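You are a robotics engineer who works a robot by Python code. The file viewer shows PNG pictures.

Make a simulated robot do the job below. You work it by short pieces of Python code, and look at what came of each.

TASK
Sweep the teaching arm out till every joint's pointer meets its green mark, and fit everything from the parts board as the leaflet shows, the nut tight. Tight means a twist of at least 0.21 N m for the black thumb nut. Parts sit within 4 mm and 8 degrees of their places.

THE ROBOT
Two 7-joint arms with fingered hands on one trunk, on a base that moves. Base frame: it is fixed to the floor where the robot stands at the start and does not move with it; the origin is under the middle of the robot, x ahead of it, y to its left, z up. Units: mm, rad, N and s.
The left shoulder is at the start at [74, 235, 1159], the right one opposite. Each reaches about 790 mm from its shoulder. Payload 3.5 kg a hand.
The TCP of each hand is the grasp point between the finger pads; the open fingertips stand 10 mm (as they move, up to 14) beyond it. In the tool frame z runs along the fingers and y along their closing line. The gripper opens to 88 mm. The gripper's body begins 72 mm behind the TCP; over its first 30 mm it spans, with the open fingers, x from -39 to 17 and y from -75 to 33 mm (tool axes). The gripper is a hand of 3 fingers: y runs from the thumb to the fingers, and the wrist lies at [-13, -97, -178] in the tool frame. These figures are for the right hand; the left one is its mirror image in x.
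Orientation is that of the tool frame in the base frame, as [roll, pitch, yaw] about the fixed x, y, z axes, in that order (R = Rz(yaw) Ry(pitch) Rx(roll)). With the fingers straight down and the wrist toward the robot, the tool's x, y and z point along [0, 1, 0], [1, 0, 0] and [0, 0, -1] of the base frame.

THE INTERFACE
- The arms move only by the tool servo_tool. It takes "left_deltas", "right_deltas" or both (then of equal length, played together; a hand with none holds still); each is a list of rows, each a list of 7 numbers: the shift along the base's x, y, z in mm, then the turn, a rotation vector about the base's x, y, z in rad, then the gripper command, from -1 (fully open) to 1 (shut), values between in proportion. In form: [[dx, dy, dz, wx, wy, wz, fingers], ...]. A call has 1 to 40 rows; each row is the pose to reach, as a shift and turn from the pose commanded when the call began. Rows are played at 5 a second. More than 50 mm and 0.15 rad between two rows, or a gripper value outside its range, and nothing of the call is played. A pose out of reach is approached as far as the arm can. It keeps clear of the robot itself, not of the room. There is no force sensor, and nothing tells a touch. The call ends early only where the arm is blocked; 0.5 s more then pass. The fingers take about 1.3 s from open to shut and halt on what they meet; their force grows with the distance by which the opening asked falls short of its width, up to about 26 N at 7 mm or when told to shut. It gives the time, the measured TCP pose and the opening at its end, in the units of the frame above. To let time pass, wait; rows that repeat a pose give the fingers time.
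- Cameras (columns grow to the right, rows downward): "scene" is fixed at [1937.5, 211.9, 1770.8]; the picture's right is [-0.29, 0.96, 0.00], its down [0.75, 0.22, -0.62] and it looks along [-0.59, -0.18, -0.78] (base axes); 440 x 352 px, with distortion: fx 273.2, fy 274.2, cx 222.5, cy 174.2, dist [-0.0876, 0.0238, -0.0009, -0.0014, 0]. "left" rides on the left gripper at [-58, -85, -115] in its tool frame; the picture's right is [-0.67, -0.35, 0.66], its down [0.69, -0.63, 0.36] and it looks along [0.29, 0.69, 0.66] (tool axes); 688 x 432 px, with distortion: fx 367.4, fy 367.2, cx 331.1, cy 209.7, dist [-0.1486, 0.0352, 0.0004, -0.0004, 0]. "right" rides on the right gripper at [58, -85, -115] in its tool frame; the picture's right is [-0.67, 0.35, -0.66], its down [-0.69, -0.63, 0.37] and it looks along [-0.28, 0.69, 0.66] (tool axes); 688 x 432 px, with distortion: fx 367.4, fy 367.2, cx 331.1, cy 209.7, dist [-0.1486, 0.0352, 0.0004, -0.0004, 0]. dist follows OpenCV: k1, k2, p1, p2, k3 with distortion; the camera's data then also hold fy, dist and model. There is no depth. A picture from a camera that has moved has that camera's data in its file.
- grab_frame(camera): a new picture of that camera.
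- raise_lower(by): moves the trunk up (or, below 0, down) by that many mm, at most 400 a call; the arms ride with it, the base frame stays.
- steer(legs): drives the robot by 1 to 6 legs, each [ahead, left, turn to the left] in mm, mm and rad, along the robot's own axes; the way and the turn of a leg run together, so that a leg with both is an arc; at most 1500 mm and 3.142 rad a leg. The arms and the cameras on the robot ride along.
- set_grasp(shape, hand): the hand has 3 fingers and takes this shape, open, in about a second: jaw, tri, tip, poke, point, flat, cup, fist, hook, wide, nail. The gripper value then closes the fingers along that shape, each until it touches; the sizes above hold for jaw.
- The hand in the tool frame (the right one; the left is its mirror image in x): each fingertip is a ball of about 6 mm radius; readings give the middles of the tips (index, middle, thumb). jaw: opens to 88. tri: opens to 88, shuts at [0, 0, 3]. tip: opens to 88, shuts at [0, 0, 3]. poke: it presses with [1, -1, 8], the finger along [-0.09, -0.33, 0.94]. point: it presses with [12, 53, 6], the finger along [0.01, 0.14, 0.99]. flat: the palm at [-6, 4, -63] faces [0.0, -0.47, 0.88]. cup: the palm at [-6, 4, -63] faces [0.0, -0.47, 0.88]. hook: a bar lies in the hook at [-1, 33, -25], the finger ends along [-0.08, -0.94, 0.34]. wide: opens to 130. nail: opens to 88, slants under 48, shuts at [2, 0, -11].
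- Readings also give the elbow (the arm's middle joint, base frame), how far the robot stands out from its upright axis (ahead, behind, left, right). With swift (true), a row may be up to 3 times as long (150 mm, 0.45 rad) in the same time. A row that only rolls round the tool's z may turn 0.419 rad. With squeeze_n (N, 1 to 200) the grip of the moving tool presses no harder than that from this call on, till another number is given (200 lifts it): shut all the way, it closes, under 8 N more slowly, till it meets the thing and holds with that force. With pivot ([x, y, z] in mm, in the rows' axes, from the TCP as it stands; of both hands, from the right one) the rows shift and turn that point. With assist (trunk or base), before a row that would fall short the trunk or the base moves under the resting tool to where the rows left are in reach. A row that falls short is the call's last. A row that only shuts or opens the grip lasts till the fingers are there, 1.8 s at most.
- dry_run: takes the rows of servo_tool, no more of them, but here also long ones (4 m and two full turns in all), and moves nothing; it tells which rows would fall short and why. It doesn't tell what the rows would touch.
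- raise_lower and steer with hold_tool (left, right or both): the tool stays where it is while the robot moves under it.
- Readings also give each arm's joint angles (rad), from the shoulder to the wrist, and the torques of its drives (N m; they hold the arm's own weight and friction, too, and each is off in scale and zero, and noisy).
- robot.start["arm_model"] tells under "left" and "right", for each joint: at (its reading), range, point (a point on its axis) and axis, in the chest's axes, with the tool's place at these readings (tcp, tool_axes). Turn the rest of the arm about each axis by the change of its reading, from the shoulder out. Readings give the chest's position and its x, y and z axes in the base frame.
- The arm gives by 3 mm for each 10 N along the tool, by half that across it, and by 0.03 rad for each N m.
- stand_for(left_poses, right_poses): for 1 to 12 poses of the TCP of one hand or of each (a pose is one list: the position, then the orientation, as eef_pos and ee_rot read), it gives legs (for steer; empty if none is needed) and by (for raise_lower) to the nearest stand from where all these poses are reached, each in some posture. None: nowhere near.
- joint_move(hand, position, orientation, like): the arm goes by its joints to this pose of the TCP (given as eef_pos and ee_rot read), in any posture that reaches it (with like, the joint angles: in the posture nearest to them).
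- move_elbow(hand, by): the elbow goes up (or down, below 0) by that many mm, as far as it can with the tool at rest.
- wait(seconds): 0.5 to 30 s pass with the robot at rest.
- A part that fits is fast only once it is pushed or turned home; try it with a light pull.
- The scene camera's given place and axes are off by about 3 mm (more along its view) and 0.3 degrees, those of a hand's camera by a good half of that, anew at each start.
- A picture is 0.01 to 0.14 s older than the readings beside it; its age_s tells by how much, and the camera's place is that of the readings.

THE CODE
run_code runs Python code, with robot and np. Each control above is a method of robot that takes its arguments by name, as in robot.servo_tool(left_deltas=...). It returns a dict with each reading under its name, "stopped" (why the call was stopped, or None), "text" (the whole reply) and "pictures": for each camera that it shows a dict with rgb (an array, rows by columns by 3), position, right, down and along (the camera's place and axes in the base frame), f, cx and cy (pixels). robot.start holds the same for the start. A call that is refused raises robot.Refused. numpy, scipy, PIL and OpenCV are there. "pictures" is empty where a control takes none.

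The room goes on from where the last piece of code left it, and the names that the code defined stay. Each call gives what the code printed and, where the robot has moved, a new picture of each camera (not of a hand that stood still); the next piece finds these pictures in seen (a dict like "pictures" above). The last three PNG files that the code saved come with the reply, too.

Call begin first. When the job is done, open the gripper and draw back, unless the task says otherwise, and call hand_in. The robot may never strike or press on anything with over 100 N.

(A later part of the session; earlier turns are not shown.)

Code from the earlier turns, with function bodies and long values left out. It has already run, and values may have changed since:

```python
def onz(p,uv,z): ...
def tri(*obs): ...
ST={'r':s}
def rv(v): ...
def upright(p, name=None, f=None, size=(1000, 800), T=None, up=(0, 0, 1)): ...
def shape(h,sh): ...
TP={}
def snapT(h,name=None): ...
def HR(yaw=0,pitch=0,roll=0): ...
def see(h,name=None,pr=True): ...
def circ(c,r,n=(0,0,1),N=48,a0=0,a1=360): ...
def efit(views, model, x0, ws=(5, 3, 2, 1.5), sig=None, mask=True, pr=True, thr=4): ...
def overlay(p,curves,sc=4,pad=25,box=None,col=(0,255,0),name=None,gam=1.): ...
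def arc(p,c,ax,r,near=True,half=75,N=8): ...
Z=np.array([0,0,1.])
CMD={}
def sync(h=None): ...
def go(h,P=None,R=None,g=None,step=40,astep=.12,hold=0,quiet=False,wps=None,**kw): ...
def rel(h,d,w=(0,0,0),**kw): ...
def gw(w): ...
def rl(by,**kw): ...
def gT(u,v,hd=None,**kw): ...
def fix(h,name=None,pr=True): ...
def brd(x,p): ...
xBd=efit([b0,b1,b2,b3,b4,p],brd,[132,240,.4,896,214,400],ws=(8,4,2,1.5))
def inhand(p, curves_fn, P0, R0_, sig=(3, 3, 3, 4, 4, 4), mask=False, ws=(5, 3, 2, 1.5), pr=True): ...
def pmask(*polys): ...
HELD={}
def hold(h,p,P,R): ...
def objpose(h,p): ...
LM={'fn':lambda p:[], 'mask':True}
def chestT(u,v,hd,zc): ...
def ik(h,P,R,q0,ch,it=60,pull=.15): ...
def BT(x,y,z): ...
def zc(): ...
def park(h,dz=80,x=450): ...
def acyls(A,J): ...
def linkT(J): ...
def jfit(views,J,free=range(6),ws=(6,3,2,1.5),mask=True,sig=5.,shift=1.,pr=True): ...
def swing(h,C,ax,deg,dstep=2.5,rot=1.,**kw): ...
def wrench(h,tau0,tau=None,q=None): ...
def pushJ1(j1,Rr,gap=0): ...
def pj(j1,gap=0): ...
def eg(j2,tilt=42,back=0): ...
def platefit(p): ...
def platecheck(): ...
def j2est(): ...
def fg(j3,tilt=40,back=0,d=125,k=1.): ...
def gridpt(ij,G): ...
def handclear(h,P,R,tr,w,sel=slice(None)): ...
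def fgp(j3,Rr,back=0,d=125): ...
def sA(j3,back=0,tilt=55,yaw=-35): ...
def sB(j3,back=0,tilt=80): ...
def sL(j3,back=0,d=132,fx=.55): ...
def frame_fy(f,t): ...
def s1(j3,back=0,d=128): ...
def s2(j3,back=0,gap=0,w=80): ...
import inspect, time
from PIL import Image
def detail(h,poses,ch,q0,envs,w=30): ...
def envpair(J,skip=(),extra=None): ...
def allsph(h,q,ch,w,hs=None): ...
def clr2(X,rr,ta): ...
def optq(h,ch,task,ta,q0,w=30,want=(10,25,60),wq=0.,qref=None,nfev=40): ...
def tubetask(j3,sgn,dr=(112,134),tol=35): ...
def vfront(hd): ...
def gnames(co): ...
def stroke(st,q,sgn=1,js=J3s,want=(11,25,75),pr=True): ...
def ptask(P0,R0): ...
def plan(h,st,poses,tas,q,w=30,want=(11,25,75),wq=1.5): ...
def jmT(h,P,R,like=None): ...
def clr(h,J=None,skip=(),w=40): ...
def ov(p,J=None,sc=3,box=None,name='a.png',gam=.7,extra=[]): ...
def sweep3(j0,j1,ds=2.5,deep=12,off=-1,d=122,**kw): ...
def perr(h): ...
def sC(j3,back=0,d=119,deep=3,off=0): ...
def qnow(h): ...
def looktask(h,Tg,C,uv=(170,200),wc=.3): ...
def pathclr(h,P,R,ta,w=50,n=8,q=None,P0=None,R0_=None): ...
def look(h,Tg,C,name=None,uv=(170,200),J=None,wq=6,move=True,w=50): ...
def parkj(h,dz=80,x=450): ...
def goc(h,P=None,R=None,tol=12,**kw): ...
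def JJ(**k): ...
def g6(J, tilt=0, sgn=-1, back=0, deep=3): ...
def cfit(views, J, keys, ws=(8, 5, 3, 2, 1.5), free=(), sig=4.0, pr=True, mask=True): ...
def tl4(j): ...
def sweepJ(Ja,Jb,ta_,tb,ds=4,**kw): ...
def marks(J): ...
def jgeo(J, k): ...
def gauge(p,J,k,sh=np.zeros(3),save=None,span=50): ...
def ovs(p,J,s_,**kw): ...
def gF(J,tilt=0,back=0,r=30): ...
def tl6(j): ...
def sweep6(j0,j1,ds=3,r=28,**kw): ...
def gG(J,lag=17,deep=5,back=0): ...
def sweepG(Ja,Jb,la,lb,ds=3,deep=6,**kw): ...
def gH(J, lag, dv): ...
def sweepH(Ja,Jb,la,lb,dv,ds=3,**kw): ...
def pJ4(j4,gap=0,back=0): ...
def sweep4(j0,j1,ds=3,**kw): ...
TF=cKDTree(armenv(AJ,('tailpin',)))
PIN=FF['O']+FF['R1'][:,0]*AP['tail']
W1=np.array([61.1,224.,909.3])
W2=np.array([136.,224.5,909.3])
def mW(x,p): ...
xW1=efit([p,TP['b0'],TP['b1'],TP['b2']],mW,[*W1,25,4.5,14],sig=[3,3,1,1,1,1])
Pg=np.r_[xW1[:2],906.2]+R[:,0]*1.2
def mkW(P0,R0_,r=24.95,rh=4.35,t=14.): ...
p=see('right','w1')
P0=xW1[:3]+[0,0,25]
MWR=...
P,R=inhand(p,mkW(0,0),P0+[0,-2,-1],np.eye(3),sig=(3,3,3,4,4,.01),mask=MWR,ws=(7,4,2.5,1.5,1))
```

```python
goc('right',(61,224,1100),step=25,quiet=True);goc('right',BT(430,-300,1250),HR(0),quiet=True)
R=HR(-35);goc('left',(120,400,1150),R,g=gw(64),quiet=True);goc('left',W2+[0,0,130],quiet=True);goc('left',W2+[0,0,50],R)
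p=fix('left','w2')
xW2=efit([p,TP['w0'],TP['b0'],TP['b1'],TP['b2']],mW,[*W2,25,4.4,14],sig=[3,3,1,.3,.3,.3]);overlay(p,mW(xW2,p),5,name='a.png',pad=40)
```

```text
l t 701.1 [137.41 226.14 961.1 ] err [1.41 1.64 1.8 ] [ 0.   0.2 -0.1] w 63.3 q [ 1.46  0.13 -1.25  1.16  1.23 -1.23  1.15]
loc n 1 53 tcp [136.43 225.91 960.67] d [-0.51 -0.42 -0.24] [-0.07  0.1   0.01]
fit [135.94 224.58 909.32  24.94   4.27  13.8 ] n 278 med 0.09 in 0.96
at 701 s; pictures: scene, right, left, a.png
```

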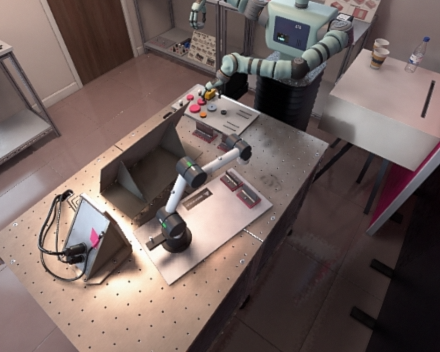

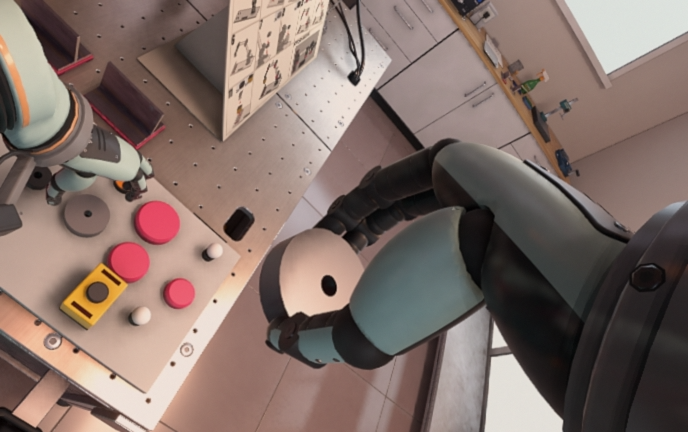

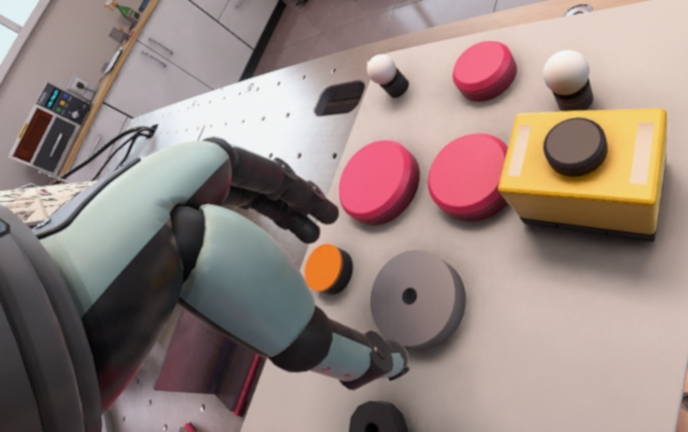

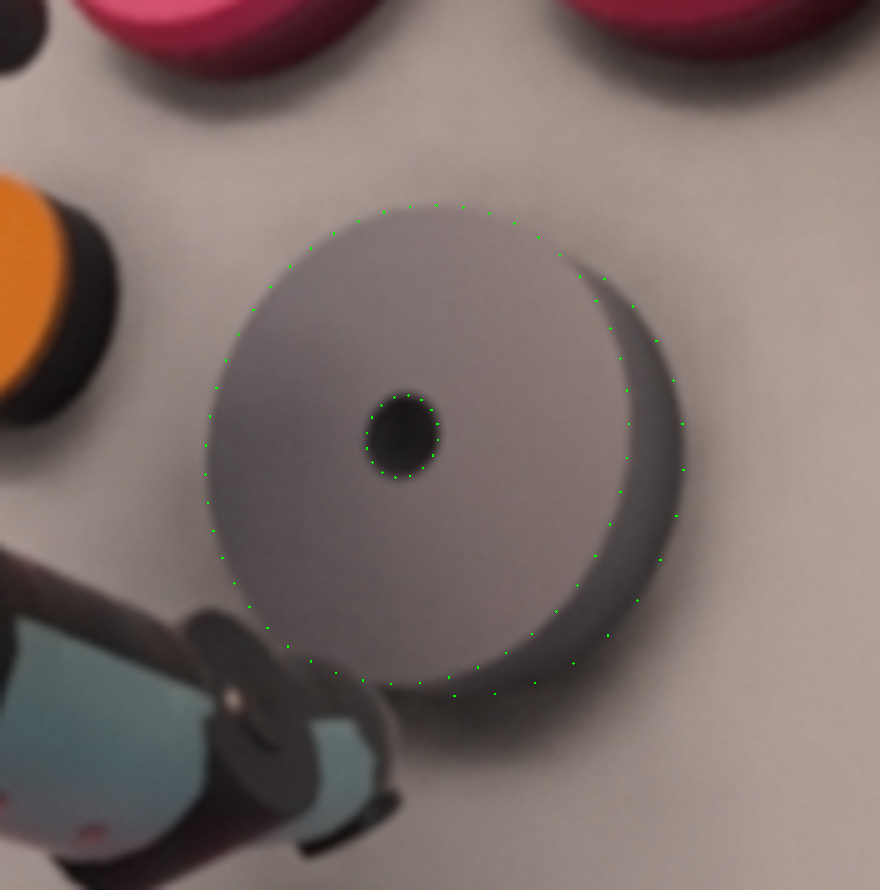

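```python
R=HR(-35);Pg=np.r_[xW2[:2],906.2]-R[:,0]*1.0
goc('left',Pg+[0,0,18],R,step=15);p=fix('left')
goc('left',Pg,R,step=8,hold=1);p=see('left')
go('left',g=1,squeeze_n=20);print(ST['r']['left_fingertips'])
rel('left',(0,0,25),step=8)
MWL=MWR[:,::-1].copy();MWL=np.roll(MWL,-25,1)
p=see('left','w3');P,R=inhand(p,mkW(0,0),xW2[:3]+[0,0,25],np.eye(3),sig=(3,3,3,4,4,.01),mask=MWL,ws=(9,6,4,2.5,1.5,1));hold('left',p,P,R);print(P,R[:,2],HELD['left'][0])
overlay(p,mkW(0,0)(P,R,p),4,box=(240,190,440,390),name='a.png',gam=.6)
```

```text
l t 702.2 [136.41 225.66 923.6 ] err [ 1.04  1.91 -0.6 ] [-0.2  0.1 -0.1] w 63.3 q [ 1.4   0.09 -1.28  1.11  1.14 -1.15  1.13]
loc n 0 27 tcp [136.77 223.7  922.  ] d [-0.71 -0.37 -0.46] [-0.04  0.03  0.  ]
l t 703.0 [135.49 222.97 906.1 ] err [ 0.13 -0.79 -0.1 ] [ 0.1 -0.3 -0.1] w 63.3 q [ 1.38  0.08 -1.29  1.08  1.1  -1.12  1.13]
loc n 0 21 tcp [133.42 223.52 906.11] d [-0.95 -0.13 -0.99] [-0.02  0.03  0.  ]
l t 704.7 [135.69 222.73 905.8 ] err [ 0.32 -1.03 -0.4 ] [ 0.1 -0.3 -0.2] w 38.1 q [ 1.38  0.07 -1.29  1.08  1.1  -1.12  1.13]
[[-6.0, 27.6, 2.8], [10.2, 27.1, 3.2], [-0.4, -26.4, 1.8]]
l t 705.9 [135.04 223.33 930.6 ] err [-0.33 -0.42 -0.6 ] [ 0.2 -0.3 -0.1] w 37.5 q [ 1.42  0.1  -1.29  1.12  1.16 -1.16  1.15]
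loc n 0 30 tcp [134.3  223.73 930.97] d [-0.26 -0.32 -0.95] [-0.03  0.03 -0.01]
fit [ 0.6   1.19 -0.62 -0.07 -0.02 -0.  ] n 45 med 0.08 in 0.93
[136.54 225.76 933.7 ] [-0.  0.  1.] [ 2.96  0.67 -2.71]
at 706 s; pictures: scene, left, a.png
```

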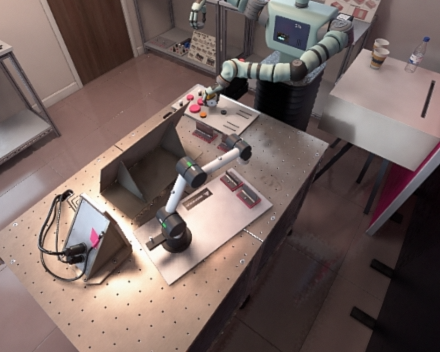

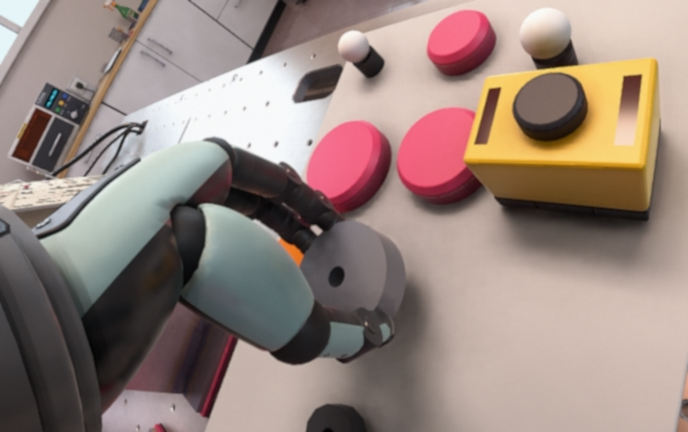

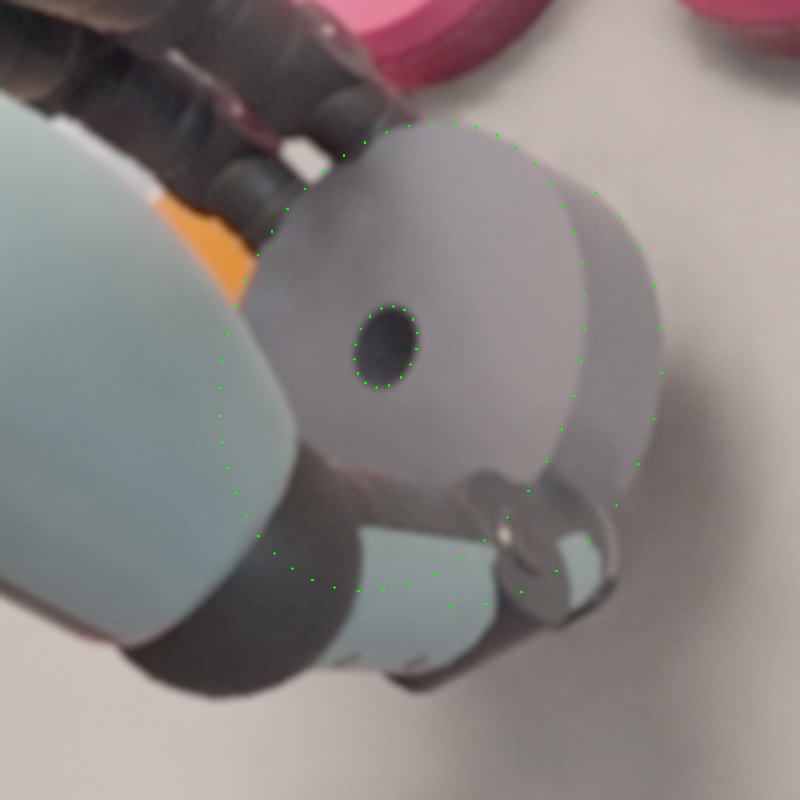

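```python
goc('left',(136,224,1080),step=25,quiet=True);goc('left',BT(450,200,1290),HR(0),quiet=True)
park('right');rl(1320-zc());sync()
LM['fn']=lambda p:[]
def toFront(u=300,v=-700,hd=0):
    gT(-480,385,0);gT(-720,330,0);gT(-650,-750,0);gT(u,v,hd)
toFront(900,-650,20)
pr_=snapT('right','f0');pl_=snapT('left','f1')
upright(pr_,'a.png',T=True) if False else None
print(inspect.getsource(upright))
```

```text
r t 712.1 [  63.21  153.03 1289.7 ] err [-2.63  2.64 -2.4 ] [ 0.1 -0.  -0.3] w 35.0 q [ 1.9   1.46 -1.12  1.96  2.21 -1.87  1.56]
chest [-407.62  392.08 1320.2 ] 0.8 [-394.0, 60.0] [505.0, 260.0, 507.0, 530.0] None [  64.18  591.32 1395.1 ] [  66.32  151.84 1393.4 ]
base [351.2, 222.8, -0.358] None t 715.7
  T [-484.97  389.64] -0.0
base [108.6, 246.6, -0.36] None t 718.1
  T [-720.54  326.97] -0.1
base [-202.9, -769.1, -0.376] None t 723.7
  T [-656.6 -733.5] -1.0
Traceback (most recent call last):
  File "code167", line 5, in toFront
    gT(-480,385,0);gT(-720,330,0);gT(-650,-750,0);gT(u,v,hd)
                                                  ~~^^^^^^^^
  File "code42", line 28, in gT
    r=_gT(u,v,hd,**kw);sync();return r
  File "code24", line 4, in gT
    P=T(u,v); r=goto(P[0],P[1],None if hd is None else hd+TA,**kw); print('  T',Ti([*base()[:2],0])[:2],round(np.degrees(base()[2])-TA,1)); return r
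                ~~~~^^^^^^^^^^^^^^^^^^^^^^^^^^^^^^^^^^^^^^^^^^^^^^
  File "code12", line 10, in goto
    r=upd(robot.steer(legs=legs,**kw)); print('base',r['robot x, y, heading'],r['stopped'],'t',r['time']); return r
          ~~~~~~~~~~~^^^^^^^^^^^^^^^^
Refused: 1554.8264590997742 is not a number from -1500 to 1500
at 724 s; pictures: scene, right, left
```

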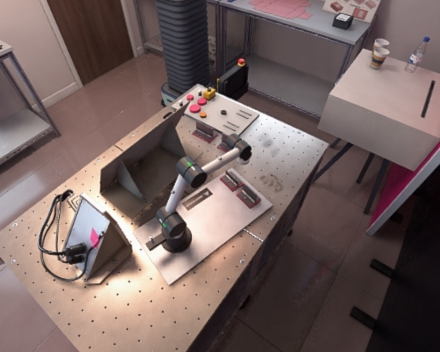

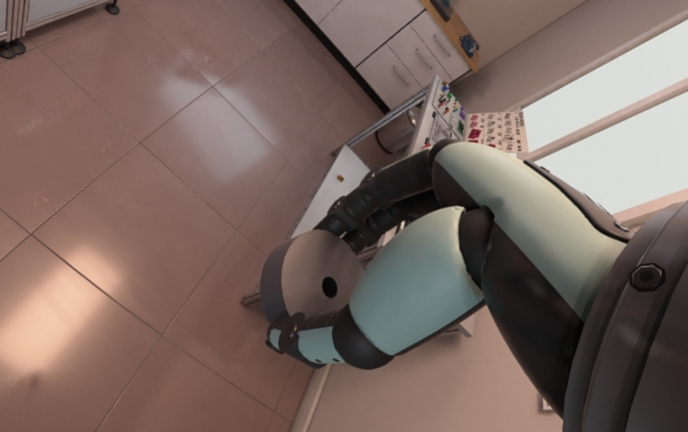

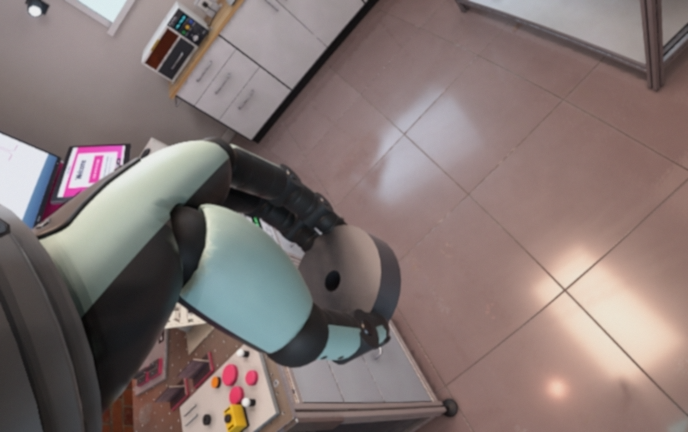

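```python
pr_=snapT('right','f0');pl_=snapT('left','f1')
print('bench',onz(pr_,(243,302),0),onz(pr_,(335,160),0),onz(pl_,(655,88),0),onz(pl_,(463,10),0))
print('cabinets',onz(pl_,(257,142),0),onz(pl_,(372,3),0),onz(pr_,(290,5),0),onz(pr_,(385,112),0))
def held(h,mk=mkW,pr=True):
    p=see(h,pr=False);P0,R0_=objpose(h,p);P,R=inhand(p,mk(0,0),P0,R0_,sig=(2,2,2,3,3,3),mask=MWR if h=='right' else MWL,ws=(5,3,2,1.5,1),pr=False);hold(h,p,P,R)
    if pr: print(h,'in hand',HELD[h][0],HELD[h][1][:,2],ST['r'][h+'_grip_width'])
    return p,P,R
held('right');held('left')
gT(300,-600,0);gT(950,-520,25)
held('right');held('left')
```

```text
bench [  431.49 -1426.07     0.  ] [ 1651.89 -1460.17     0.  ] [  433.82 -1429.92     0.  ] [ 1694.32 -1423.06     0.  ]
cabinets [2651.4  335.3    0. ] [ 2682.33 -1220.81     0.  ] [2663.55 -418.64    0.  ] [ 2671.27 -1634.65     0.  ]
right in hand [-4.92 -1.86 -2.43] [-0.06  0.   -1.  ] 35.4
left in hand [ 5.84  1.   -2.07] [ 0.02  0.01 -1.  ] 36.1
base [729.4, -964.7, -0.351] None t 729.9
  T [ 285.16 -590.21] 0.4
base [1365.1, -1128.9, 0.085] None t 735.6
  T [ 938.1  -521.39] 25.4
right in hand [-5.39 -1.92 -2.64] [-0.04  0.   -1.  ] 34.8
left in hand [ 6.09  1.05 -2.12] [ 0.03  0.01 -1.  ] 36.1
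at 736 s; pictures: scene, right, left
```

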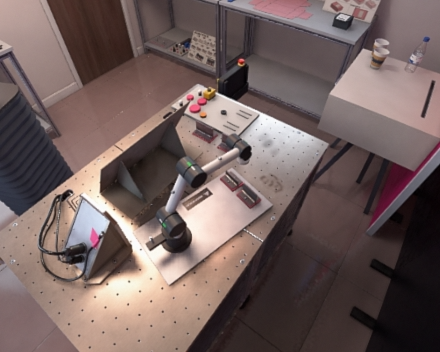

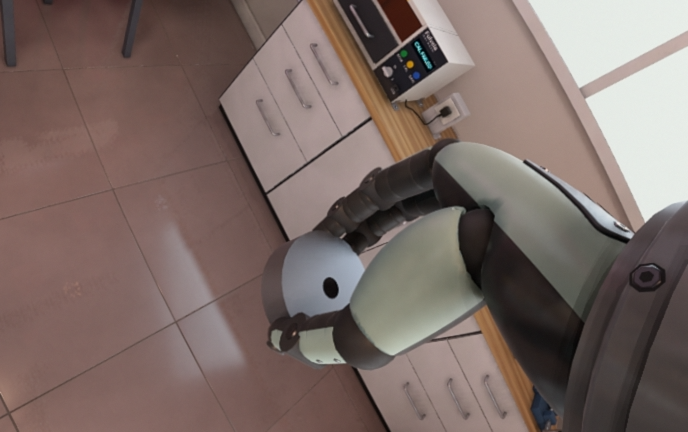

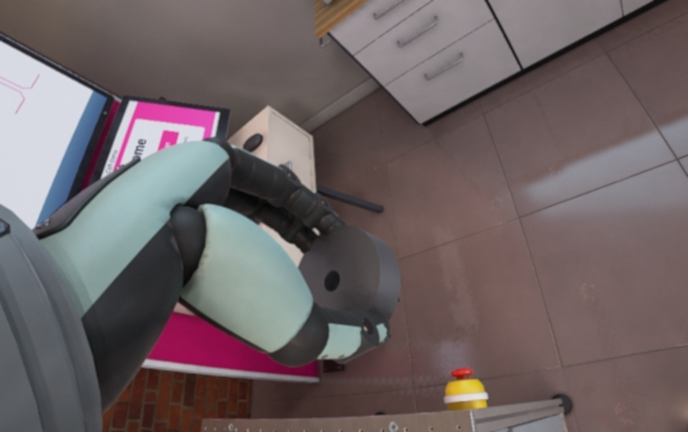

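```python
pr_=snapT('right','f2');pl_=snapT('left','f3')
print('desk legs',onz(pr_,(10,65),0),onz(pr_,(128,55),0),onz(pl_,(382,208),0),'table foot',onz(pl_,(563,403),0),'edge',onz(pl_,(395,425),880),onz(pl_,(470,410),880))
gT(1750,-450,100)
pr2=snapT('right','f4');pl2=snapT('left','f5')
```

```text
desk legs [1700.15  645.43    0.  ] [2224.94  688.06    0.  ] [2224.1   672.65    0.  ] table foot [1183.36   27.27    0.  ] edge [1180.9   158.92  880.  ] [1197.76   13.82  880.  ]
base [2163.2, -1342.3, 1.336] None t 743.1
  T [1760.39 -441.77] 97.0
at 743 s; pictures: scene, right, left
```

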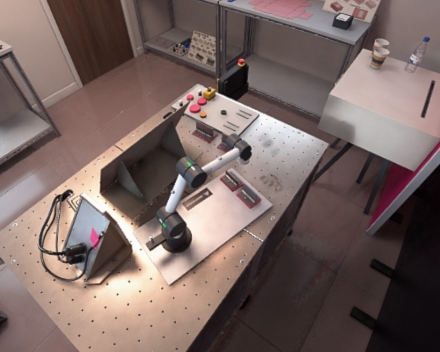

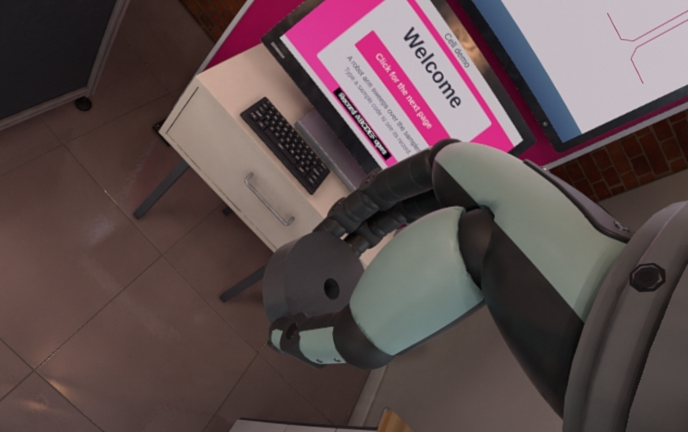

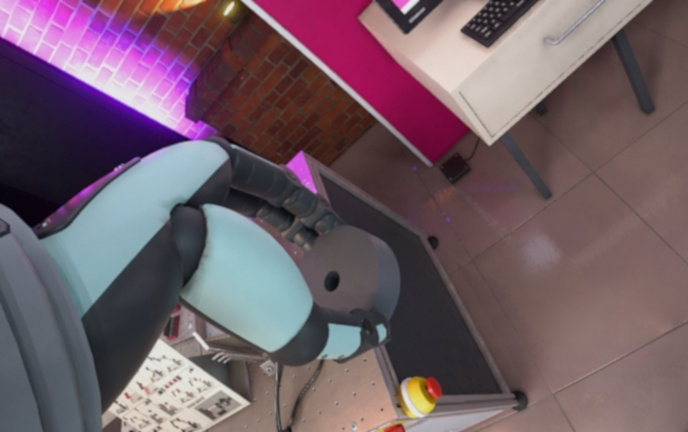

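```python
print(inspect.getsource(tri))
print('desk top',tri([(pl2,(455,92)),(pr2,(160,132))]),'bottom',tri([(pl2,(490,145)),(pr2,(188,163))]),'leg',onz(pl2,(547,197),0),onz(pr2,(136,217),0))
print('estop',tri([(pl2,(434,387)),(pl_,(462,372))]),'feet',onz(pl2,(433,243),0),onz(pl2,(520,402),0),onz(pr2,(84,104),0),'corner',onz(pl2,(302,152),880))
```

```text
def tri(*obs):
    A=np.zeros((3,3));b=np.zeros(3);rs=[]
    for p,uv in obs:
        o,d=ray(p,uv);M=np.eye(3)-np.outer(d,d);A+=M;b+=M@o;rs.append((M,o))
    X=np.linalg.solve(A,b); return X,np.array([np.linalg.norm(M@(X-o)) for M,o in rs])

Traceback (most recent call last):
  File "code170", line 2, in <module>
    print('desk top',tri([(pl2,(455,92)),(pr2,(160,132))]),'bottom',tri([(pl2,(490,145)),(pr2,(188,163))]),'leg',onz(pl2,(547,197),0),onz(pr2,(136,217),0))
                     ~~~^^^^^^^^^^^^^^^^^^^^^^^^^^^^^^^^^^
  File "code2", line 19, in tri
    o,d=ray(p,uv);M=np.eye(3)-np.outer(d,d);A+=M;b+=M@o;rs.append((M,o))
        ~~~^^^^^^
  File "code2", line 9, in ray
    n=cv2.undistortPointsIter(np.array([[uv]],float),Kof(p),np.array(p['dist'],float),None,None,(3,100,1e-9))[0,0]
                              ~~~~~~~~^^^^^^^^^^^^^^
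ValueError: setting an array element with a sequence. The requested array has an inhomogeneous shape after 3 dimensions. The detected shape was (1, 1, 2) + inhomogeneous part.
at 743 s; pictures: none, as the robot has not moved
```

```python
print('desk top',tri((pl2,(455,92)),(pr2,(160,132))),'bottom',tri((pl2,(490,145)),(pr2,(188,163))),'leg',onz(pl2,(547,197),0),onz(pr2,(136,217),0))
print('estop',tri((pl2,(434,387)),(pl_,(462,372))),'feet',onz(pl2,(433,243),0),onz(pl2,(520,402),0),onz(pr2,(84,104),0),'corner',onz(pl2,(302,152),880))
```

```text
desk top (array([1664.83,  439.35,  908.25]), array([69.22, 69.22])) bottom (array([1658.17,  933.96,  123.  ]), array([4.92, 4.92])) leg [1699.37  639.96    0.  ] [1704.59  636.03    0.  ]
estop (array([1263.03,   42.79,  822.12]), array([1.4, 1.4])) feet [1179.18  785.77    0.  ] [1180.98   25.74    0.  ] [1170.65  793.51    0.  ] corner [1192.66  802.44  880.  ]
at 743 s; pictures: none, as the robot has not moved
```

```python
def crop(p,box,sc,name,gam=.7):
    im=Image.fromarray((255*(p['rgb']/255.)**gam).astype(np.uint8)).crop(box);im.resize((int(im.width*sc),int(im.height*sc)),Image.BICUBIC).save(name)
crop(pr2,(100,0,400,320),3,'a.png');crop(pl2,(340,0,688,230),3,'b.png')
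for z in(880,760,630): print(z,'L top corner',onz(pl2,(455,92),z),'L bottom',onz(pl2,(490,145),z),'R',onz(pr2,(160,132),z),onz(pr2,(197,75),z))
```

```text
880 L top corner [1635.31  553.7   880.  ] L bottom [1612.61  372.41  880.  ] R [1704.7   387.82  880.  ] [1626.1   569.23  880.  ]
760 L top corner [1646.78  678.22  760.  ] L bottom [1619.75  462.39  760.  ] R [1668.89  472.33  760.  ] [1575.35  688.24  760.  ]
630 L top corner [1659.19  813.11  630.  ] L bottom [1627.49  559.87  630.  ] R [1630.1   563.88  630.  ] [1520.37  817.16  630.  ]
at 743 s; pictures: a.png, b.png
```

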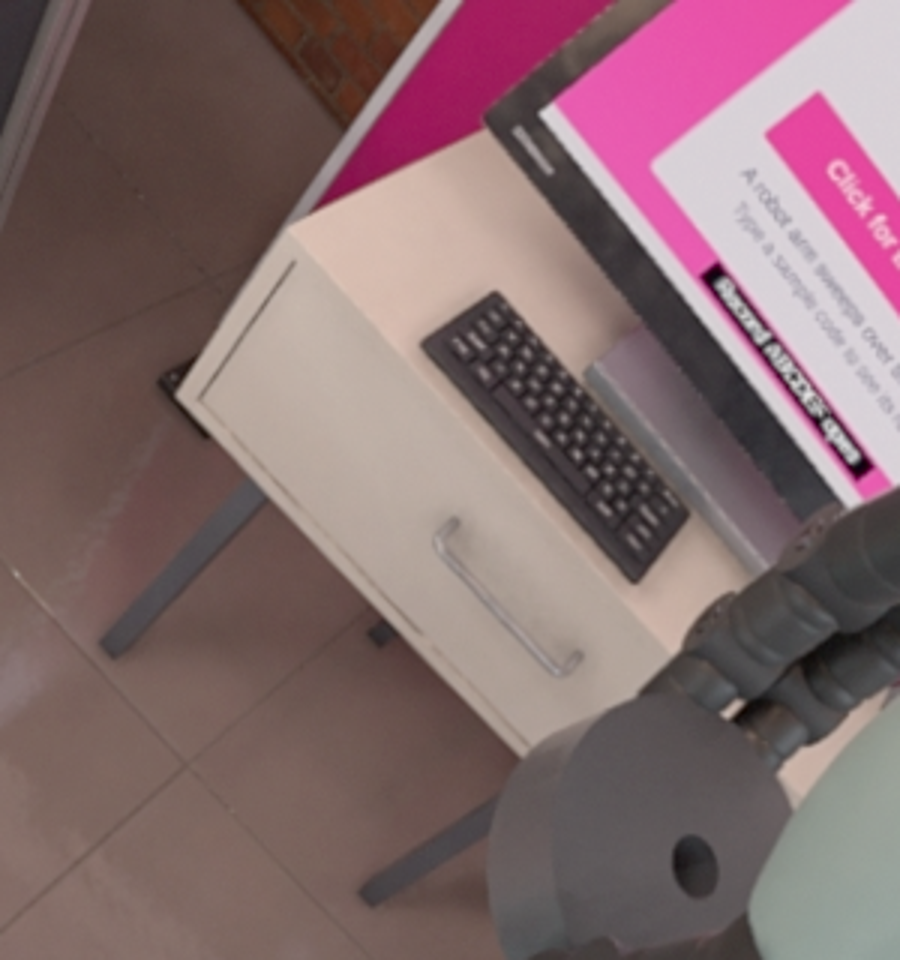

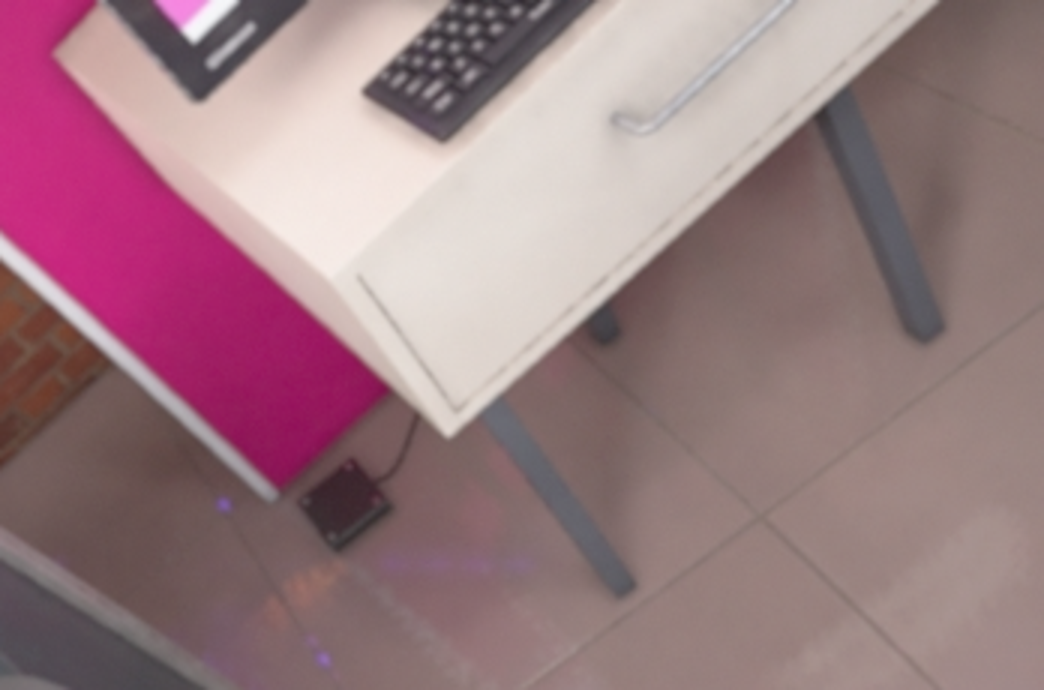

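```python
gT(1700,-441,180);gT(1560,-300,180);gT(1550,290,180);gT(1475,325,180)
held('right');held('left')
```

```text
base [2106.7, -1317.6, 2.805] None t 747.8
  T [1698.82 -438.42] 181.2
base [2026.4, -1138.5, 2.79] None t 750.3
  T [1560.89 -298.79] 180.4
base [2215.3, -593.3, 2.792] None t 753.8
  T [1546.89  278.04] 180.5
base [2166.4, -526.3, 2.784] None t 755.8
  T [1477.62  323.67] 180.0
right in hand [-6.46 -1.36 -2.12] [-0.08 -0.   -1.  ] 34.3
left in hand [ 6.9   1.34 -1.56] [ 0.03  0.   -1.  ] 35.6
at 756 s; pictures: scene, right, left
```

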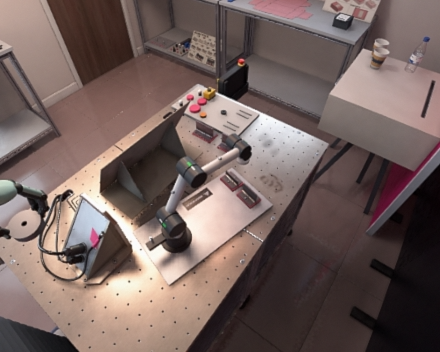

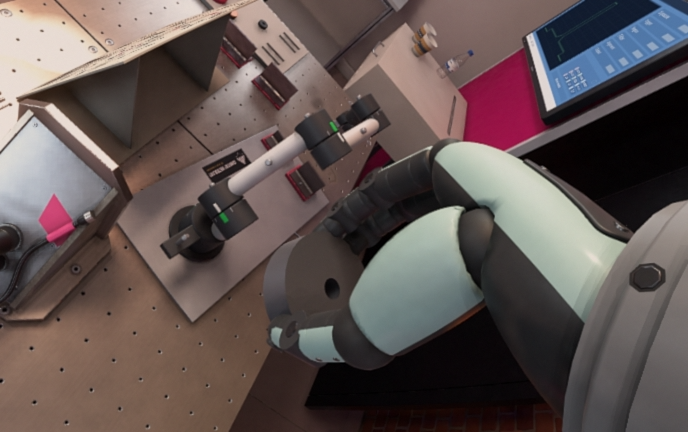

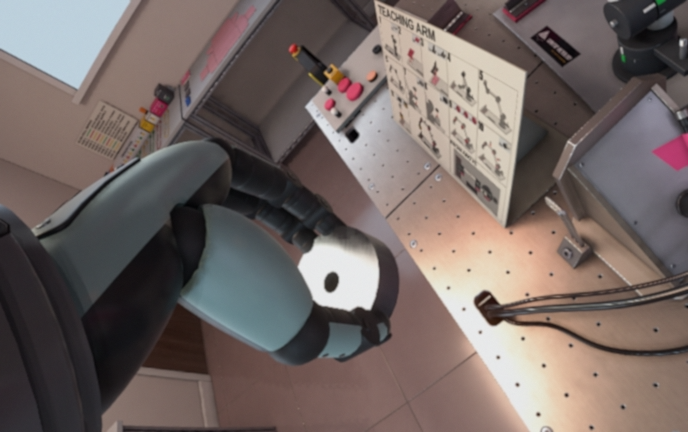

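```python
def level(h,yaw):
    # tool rotation that makes the held part's z vertical, nearest to HR(yaw)
    R=HR(yaw);n=R@HELD[h][1][:,2];w=np.cross(n,Z);return rv(w/np.linalg.norm(w)*np.arccos(np.clip(n@Z,-1,1)))@R
def toolat(h,P,R): return np.array(P,float)-R@HELD[h][0],R
D1=np.array([1050,690,894.]);D2=np.array([1130,545,894.])
Rr=level('right',180);goc('right',toolat('right',D1+[0,0,300],Rr)[0],Rr,quiet=True)
goc('left',(1150,200,1330),HR(160),quiet=True)
goc('right',*toolat('right',D1+[0,0,25],Rr));p,P,R=held('right');CMD['right']=p['ttrue'];print(P,R[:,2])
Rr=level('right',180);goc('right',*toolat('right',D1+[0,0,0],Rr),step=6,hold=1);p,P,R=held('right');print(P,R[:,2])
```

```text
r t 761.5 [1044.2   684.54  919.6 ] err [-4.44  0.82  3.21] [-0.3 -0.3  0.1] w 33.8 q [ 0.75  1.31 -1.38  1.85  0.62 -0.83  1.55]
right in hand [-7.31 -1.38 -1.89] [-0.11 -0.   -0.99] 33.8
[1043.73  690.78  922.41] [-0.    0.03  1.  ]
r t 762.8 [1050.28  685.1   890.2 ] err [ 1.65  2.17 -1.13] [-0.2  0.3  0.1] w 33.9 q [ 0.68  1.25 -1.36  1.8   0.52 -0.84  1.59]
right in hand [-7.55 -1.24 -2.24] [-0.11 -0.   -0.99] 33.9
[1050.49  690.99  894.17] [0.   0.01 1.  ]
at 763 s; pictures: scene, right, left
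```

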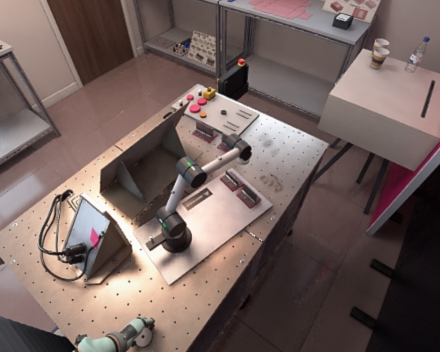

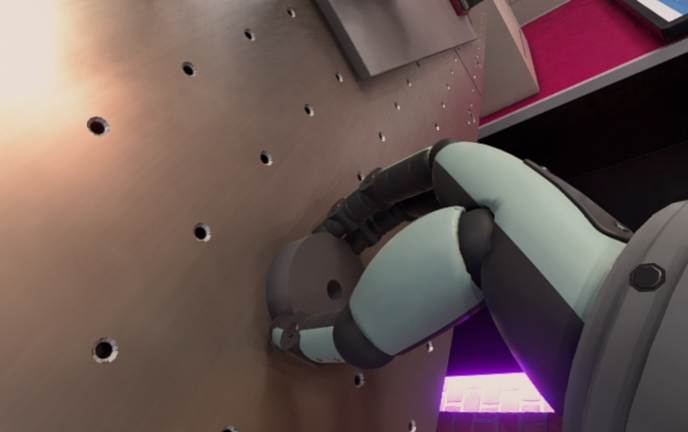

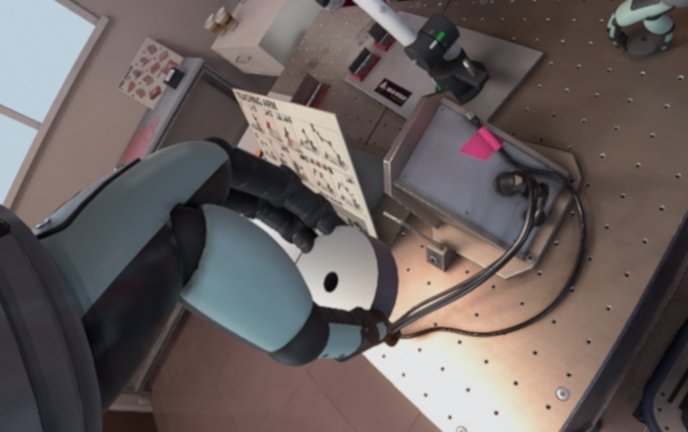

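```python
D1=P.copy()
go('right',g=gw(66));sync('right');goc('right',CMD['right'][0]+[0,0,60],step=20,quiet=True);goc('right',(1050,780,1150),HR(180),quiet=True)
p,P,R=held('left')
Rl_=level('left',125);Pt=toolat('left',D2,Rl_)[0]
pc,q=pathclr('left',Pt+[0,0,300],Rl_,TF);pc2,_=pathclr('left',Pt,Rl_,TF,q=q,P0=Pt+[0,0,300],R0_=Rl_);print(pc,pc2)
assert pc2[2]>30 and pc2[0]<3
goc('left',Pt+[0,0,300],Rl_,quiet=True);goc('left',Pt+[0,0,120],quiet=True);clr('left');goc('left',Pt+[0,0,25]);p,P,R=held('left');CMD['left']=p['ttrue'];print(P,R[:,2]);clr('left')
Rl_=level('left',125);goc('left',*toolat('left',D2,Rl_),step=6,hold=1);p,P,R=held('left');print(P,R[:,2])
```

```text
r t 764.5 [1050.86  684.14  890.4 ] err [ 2.22  1.21 -0.93] [-0.1  0.5  0.1] w 65.2 q [ 0.68  1.25 -1.36  1.8   0.51 -0.84  1.6 ]
left in hand [ 7.12  1.6  -1.53] [ 0.05  0.   -1.  ] 35.5
[  0.   170.95 281.78 330.4  380.87   0.15] [  0.   -10.06  32.33 236.51 240.13   0.26]
{'fing': (70, 'brk'), 'hand': (81, 'brk'), 'fore': (119, 'brk'), 'upper': (170, 'brk')}
l t 773.2 [1133.01  553.22  915.  ] err [-3.66  5.5  -2.08] [-0.1 -0.2  0.2] w 35.1 q [ 1.21 -0.12 -1.61  1.2   0.87 -0.97  1.22]
left in hand [ 8.23  0.78 -1.32] [ 0.11  0.   -0.99] 35.1
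[1124.75  548.35  916.75] [-0.05 -0.03  1.  ]
{'fing': (24, 'table'), 'hand': (28, 'brk'), 'fore': (41, 'brk'), 'upper': (117, 'brk')}
l t 774.6 [1137.    548.84  892.1 ] err [-0.03 -0.13  0.31] [-0.1  0.5 -0.2] w 35.1 q [ 1.12 -0.15 -1.61  1.15  0.75 -1.01  1.2 ]
left in hand [ 8.22  0.71 -1.39] [ 0.11  0.   -0.99] 35.1
[1128.4   544.07  894.27] [ 0.01 -0.    1.  ]
at 775 s; pictures: scene, right, left
```

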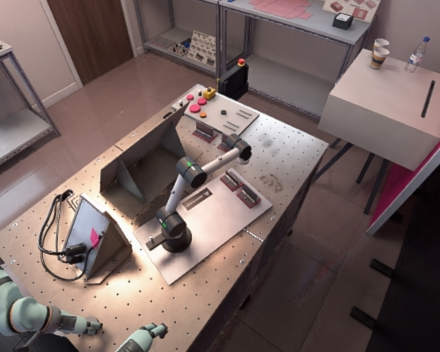

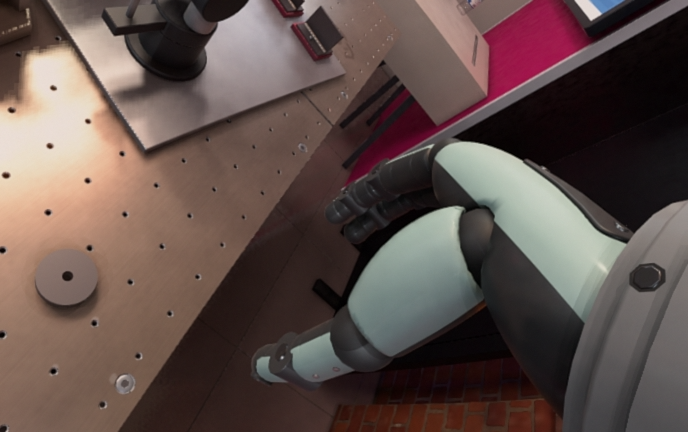

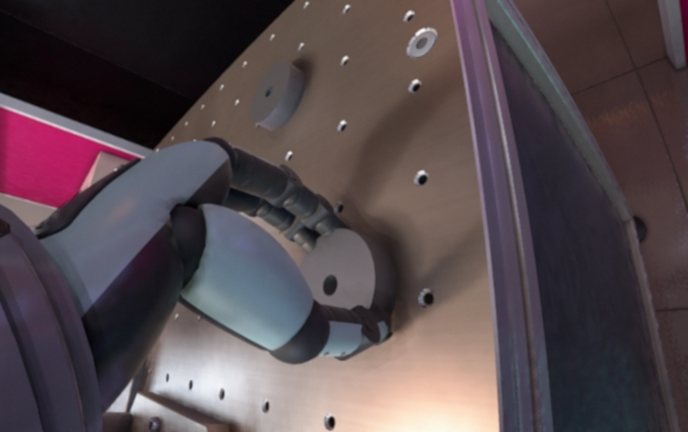

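```python
D2=P.copy()
go('left',g=gw(66));sync('left');goc('left',CMD['left'][0]+[0,0,60],step=20,quiet=True);goc('left',CMD['left'][0]+[0,0,240],quiet=True);park('left')
for sh_ in('tri','tip','jaw'):
    shape('right',sh_)
    for w_ in(50,30): go('right',g=gw(w_),quiet=True);print(sh_,w_,ST['r']['right_fingertips'],ST['r']['right_grip_width'])
```

```text
l t 775.9 [1136.9   548.81  892.5 ] err [-0.12 -0.17  0.71] [-0.1  0.5 -0.2] w 68.0 q [ 1.12 -0.15 -1.61  1.15  0.75 -1.01  1.2 ]
l t 782.2 [1030.31   80.63 1400.6 ] err [ 2.73 -2.92  1.7 ] [ 0.1 -0.3 -0. ] w 67.3 q [ 1.85  1.41 -1.15  1.87  2.19 -1.85  1.49]
[[6.7, 48.8, 2.0], [-7.9, 49.7, 2.5], [-0.3, -50.3, -0.2]] 82.5 None
tri 50 [[7.4, 31.0, 4.3], [-7.0, 28.4, 3.0], [-0.5, -24.3, 1.8]] 45.5
tri 30 [[7.0, 18.9, 2.7], [-6.7, 19.7, 3.0], [0.7, -18.9, 2.3]] 29.6
[[1.2, 48.7, 1.6], [-7.8, -2.1, -37.9], [-0.2, -49.3, 0.8]] 81.8 None
tip 50 [[0.2, 30.2, 2.5], [-7.5, -3.6, -39.8], [0.8, -30.5, 2.2]] 47.5
tip 30 [[-0.3, 19.7, 2.7], [-6.8, -3.2, -39.0], [1.0, -20.9, 1.7]] 29.6
[[3.7, 46.5, 2.5], [-8.1, 42.9, 3.8], [0.1, -48.9, 0.6]] 78.5 None
jaw 50 [[5.1, 30.3, 3.8], [-9.2, 31.3, 3.2], [-0.2, -31.9, 3.0]] 50.3
jaw 30 [[4.0, 18.3, 3.4], [-9.5, 19.1, 3.4], [-0.8, -19.1, 2.6]] 26.9
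at 793 s; pictures: scene, right, left
```

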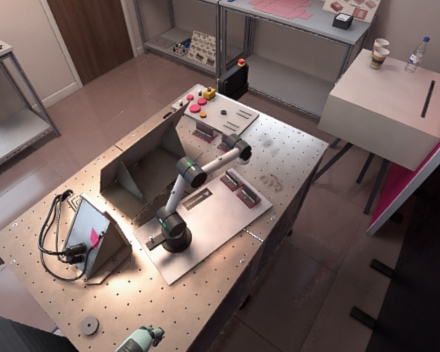

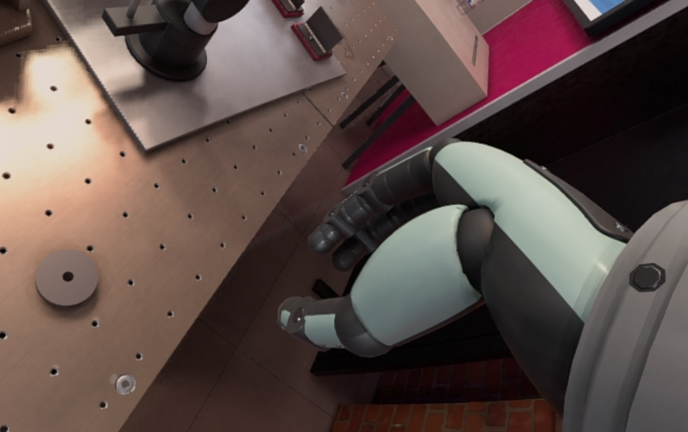

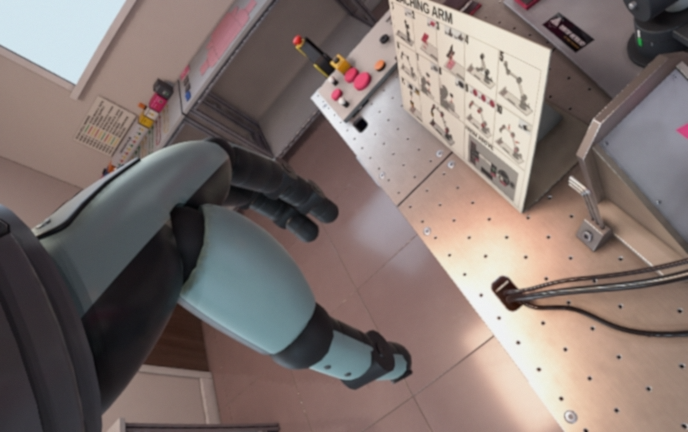

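```python
for zc_ in(1250,1170):
    ch=chestT(1477,324,180,zc_);q=np.array([1.,1.2,-1.38,1.2,0.9,-0.83,1.55]);print(zc_)
    for yaw in(140,166,190,215,235,256,280):
        P=PIN+[0,0,79];R=HR(yaw);q,e=ik('right',P,R,q,ch,it=30,pull=0)
        o=optq('right',ch,ptask(P,R),TF,q,w=58,want=(5,20,50),wq=1,nfev=15);q=o['q'];print('  ',yaw,'t%.1f'%o['t'],o['env'],o['arm'],q)
```

```text
1250
   140 t1.3 (-14, 21) (2, 24) [ 1.32  0.68 -1.33  1.17  1.3  -1.6   2.07]
   166 t1.2 (-8, 49) (0, 21) [ 1.29  0.81 -1.35  1.3   1.21 -1.23  1.57]
   190 t0.4 (30, 78) (0, 18) [ 1.27  0.88 -1.35  1.28  1.36 -0.91  0.93]
   215 t0.1 (67, 105) (4, 17) [ 1.23  0.86 -1.26  1.12  1.83 -0.84  0.05]
   235 t0.1 (59, 124) (11, 18) [ 1.21  0.76 -1.11  0.87  2.16 -1.1  -0.52]
   256 t4.9 (44, 133) (16, 23) [ 1.31  0.59 -1.15  0.45  2.5  -1.44 -0.98]
   280 t37.8 (27, 128) (14, 43) [ 1.37  0.59 -1.38  0.45  2.74 -1.55 -1.3 ]
1170
   140 t1.3 (-14, 21) (2, 24) [ 1.5   0.83 -1.29  1.39  1.5  -1.81  2.18]
   166 t1.2 (-8, 49) (0, 21) [ 1.45  0.97 -1.28  1.51  1.38 -1.43  1.63]
   190 t0.4 (30, 78) (0, 18) [ 1.43  1.04 -1.28  1.48  1.48 -1.1   1.02]
   215 t0.1 (67, 105) (4, 17) [ 1.37  1.03 -1.19  1.34  1.84 -1.01  0.25]
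   235 t0.1 (59, 124) (11, 18) [ 1.34  0.95 -1.09  1.15  2.16 -1.19 -0.28]
   256 t0.0 (45, 135) (16, 20) [ 1.38  0.81 -1.01  0.84  2.41 -1.53 -0.67]
   280 t11.7 (33, 129) (12, 24) [ 1.52  0.65 -1.19  0.45  2.74 -1.87 -1.06]
at 793 s; pictures: none, as the robot has not moved
```

```python
shape('right','tri');go('right',g=gw(66),quiet=True)
goc('right',(1000,720,1250),HR(215),quiet=True);rl(1170-zc());sync()
goc('right',PIN+[30,20,200],HR(240),quiet=True)
V=[]
for i,(d_,yaw) in enumerate([((0,0,150),240),((0,0,128),240),((25,15,135),195)]):
    goc('right',PIN+d_,HR(yaw),quiet=True);V.append(fix('right','tl%d'%i))
ov(V[0],box=(130,150,400,420),sc=4,gam=.6);ov(V[2],box=(130,130,400,400),sc=4,gam=.6,name='b.png')
```

```text
[[7.5, 48.8, 3.1], [-6.9, 48.3, 3.1], [-0.1, -48.3, 1.4]] 82.1 None
chest [1470.3   324.14 1172.8 ] 6.5 [-248.0, 206.0] [535.0, 250.0, 537.0, 592.0] None [1028.5    82.62 1254.6 ] [ 999.98  720.   1100.5 ]
loc n 7 0 tcp [ 837.9   540.3  1043.07] d [-1.68 -1.1  -0.56] [-0.07  0.05 -0.01]
loc n 5 0 tcp [ 841.13  541.93 1021.65] d [-1.77  0.24 -0.78] [ 0.01  0.08 -0.14]
loc n 9 0 tcp [ 866.56  556.45 1024.71] d [-1.33 -0.14  0.7 ] [ 0.21 -0.19 -0.12]
at 806 s; pictures: scene, right, left, a.png, b.png
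```

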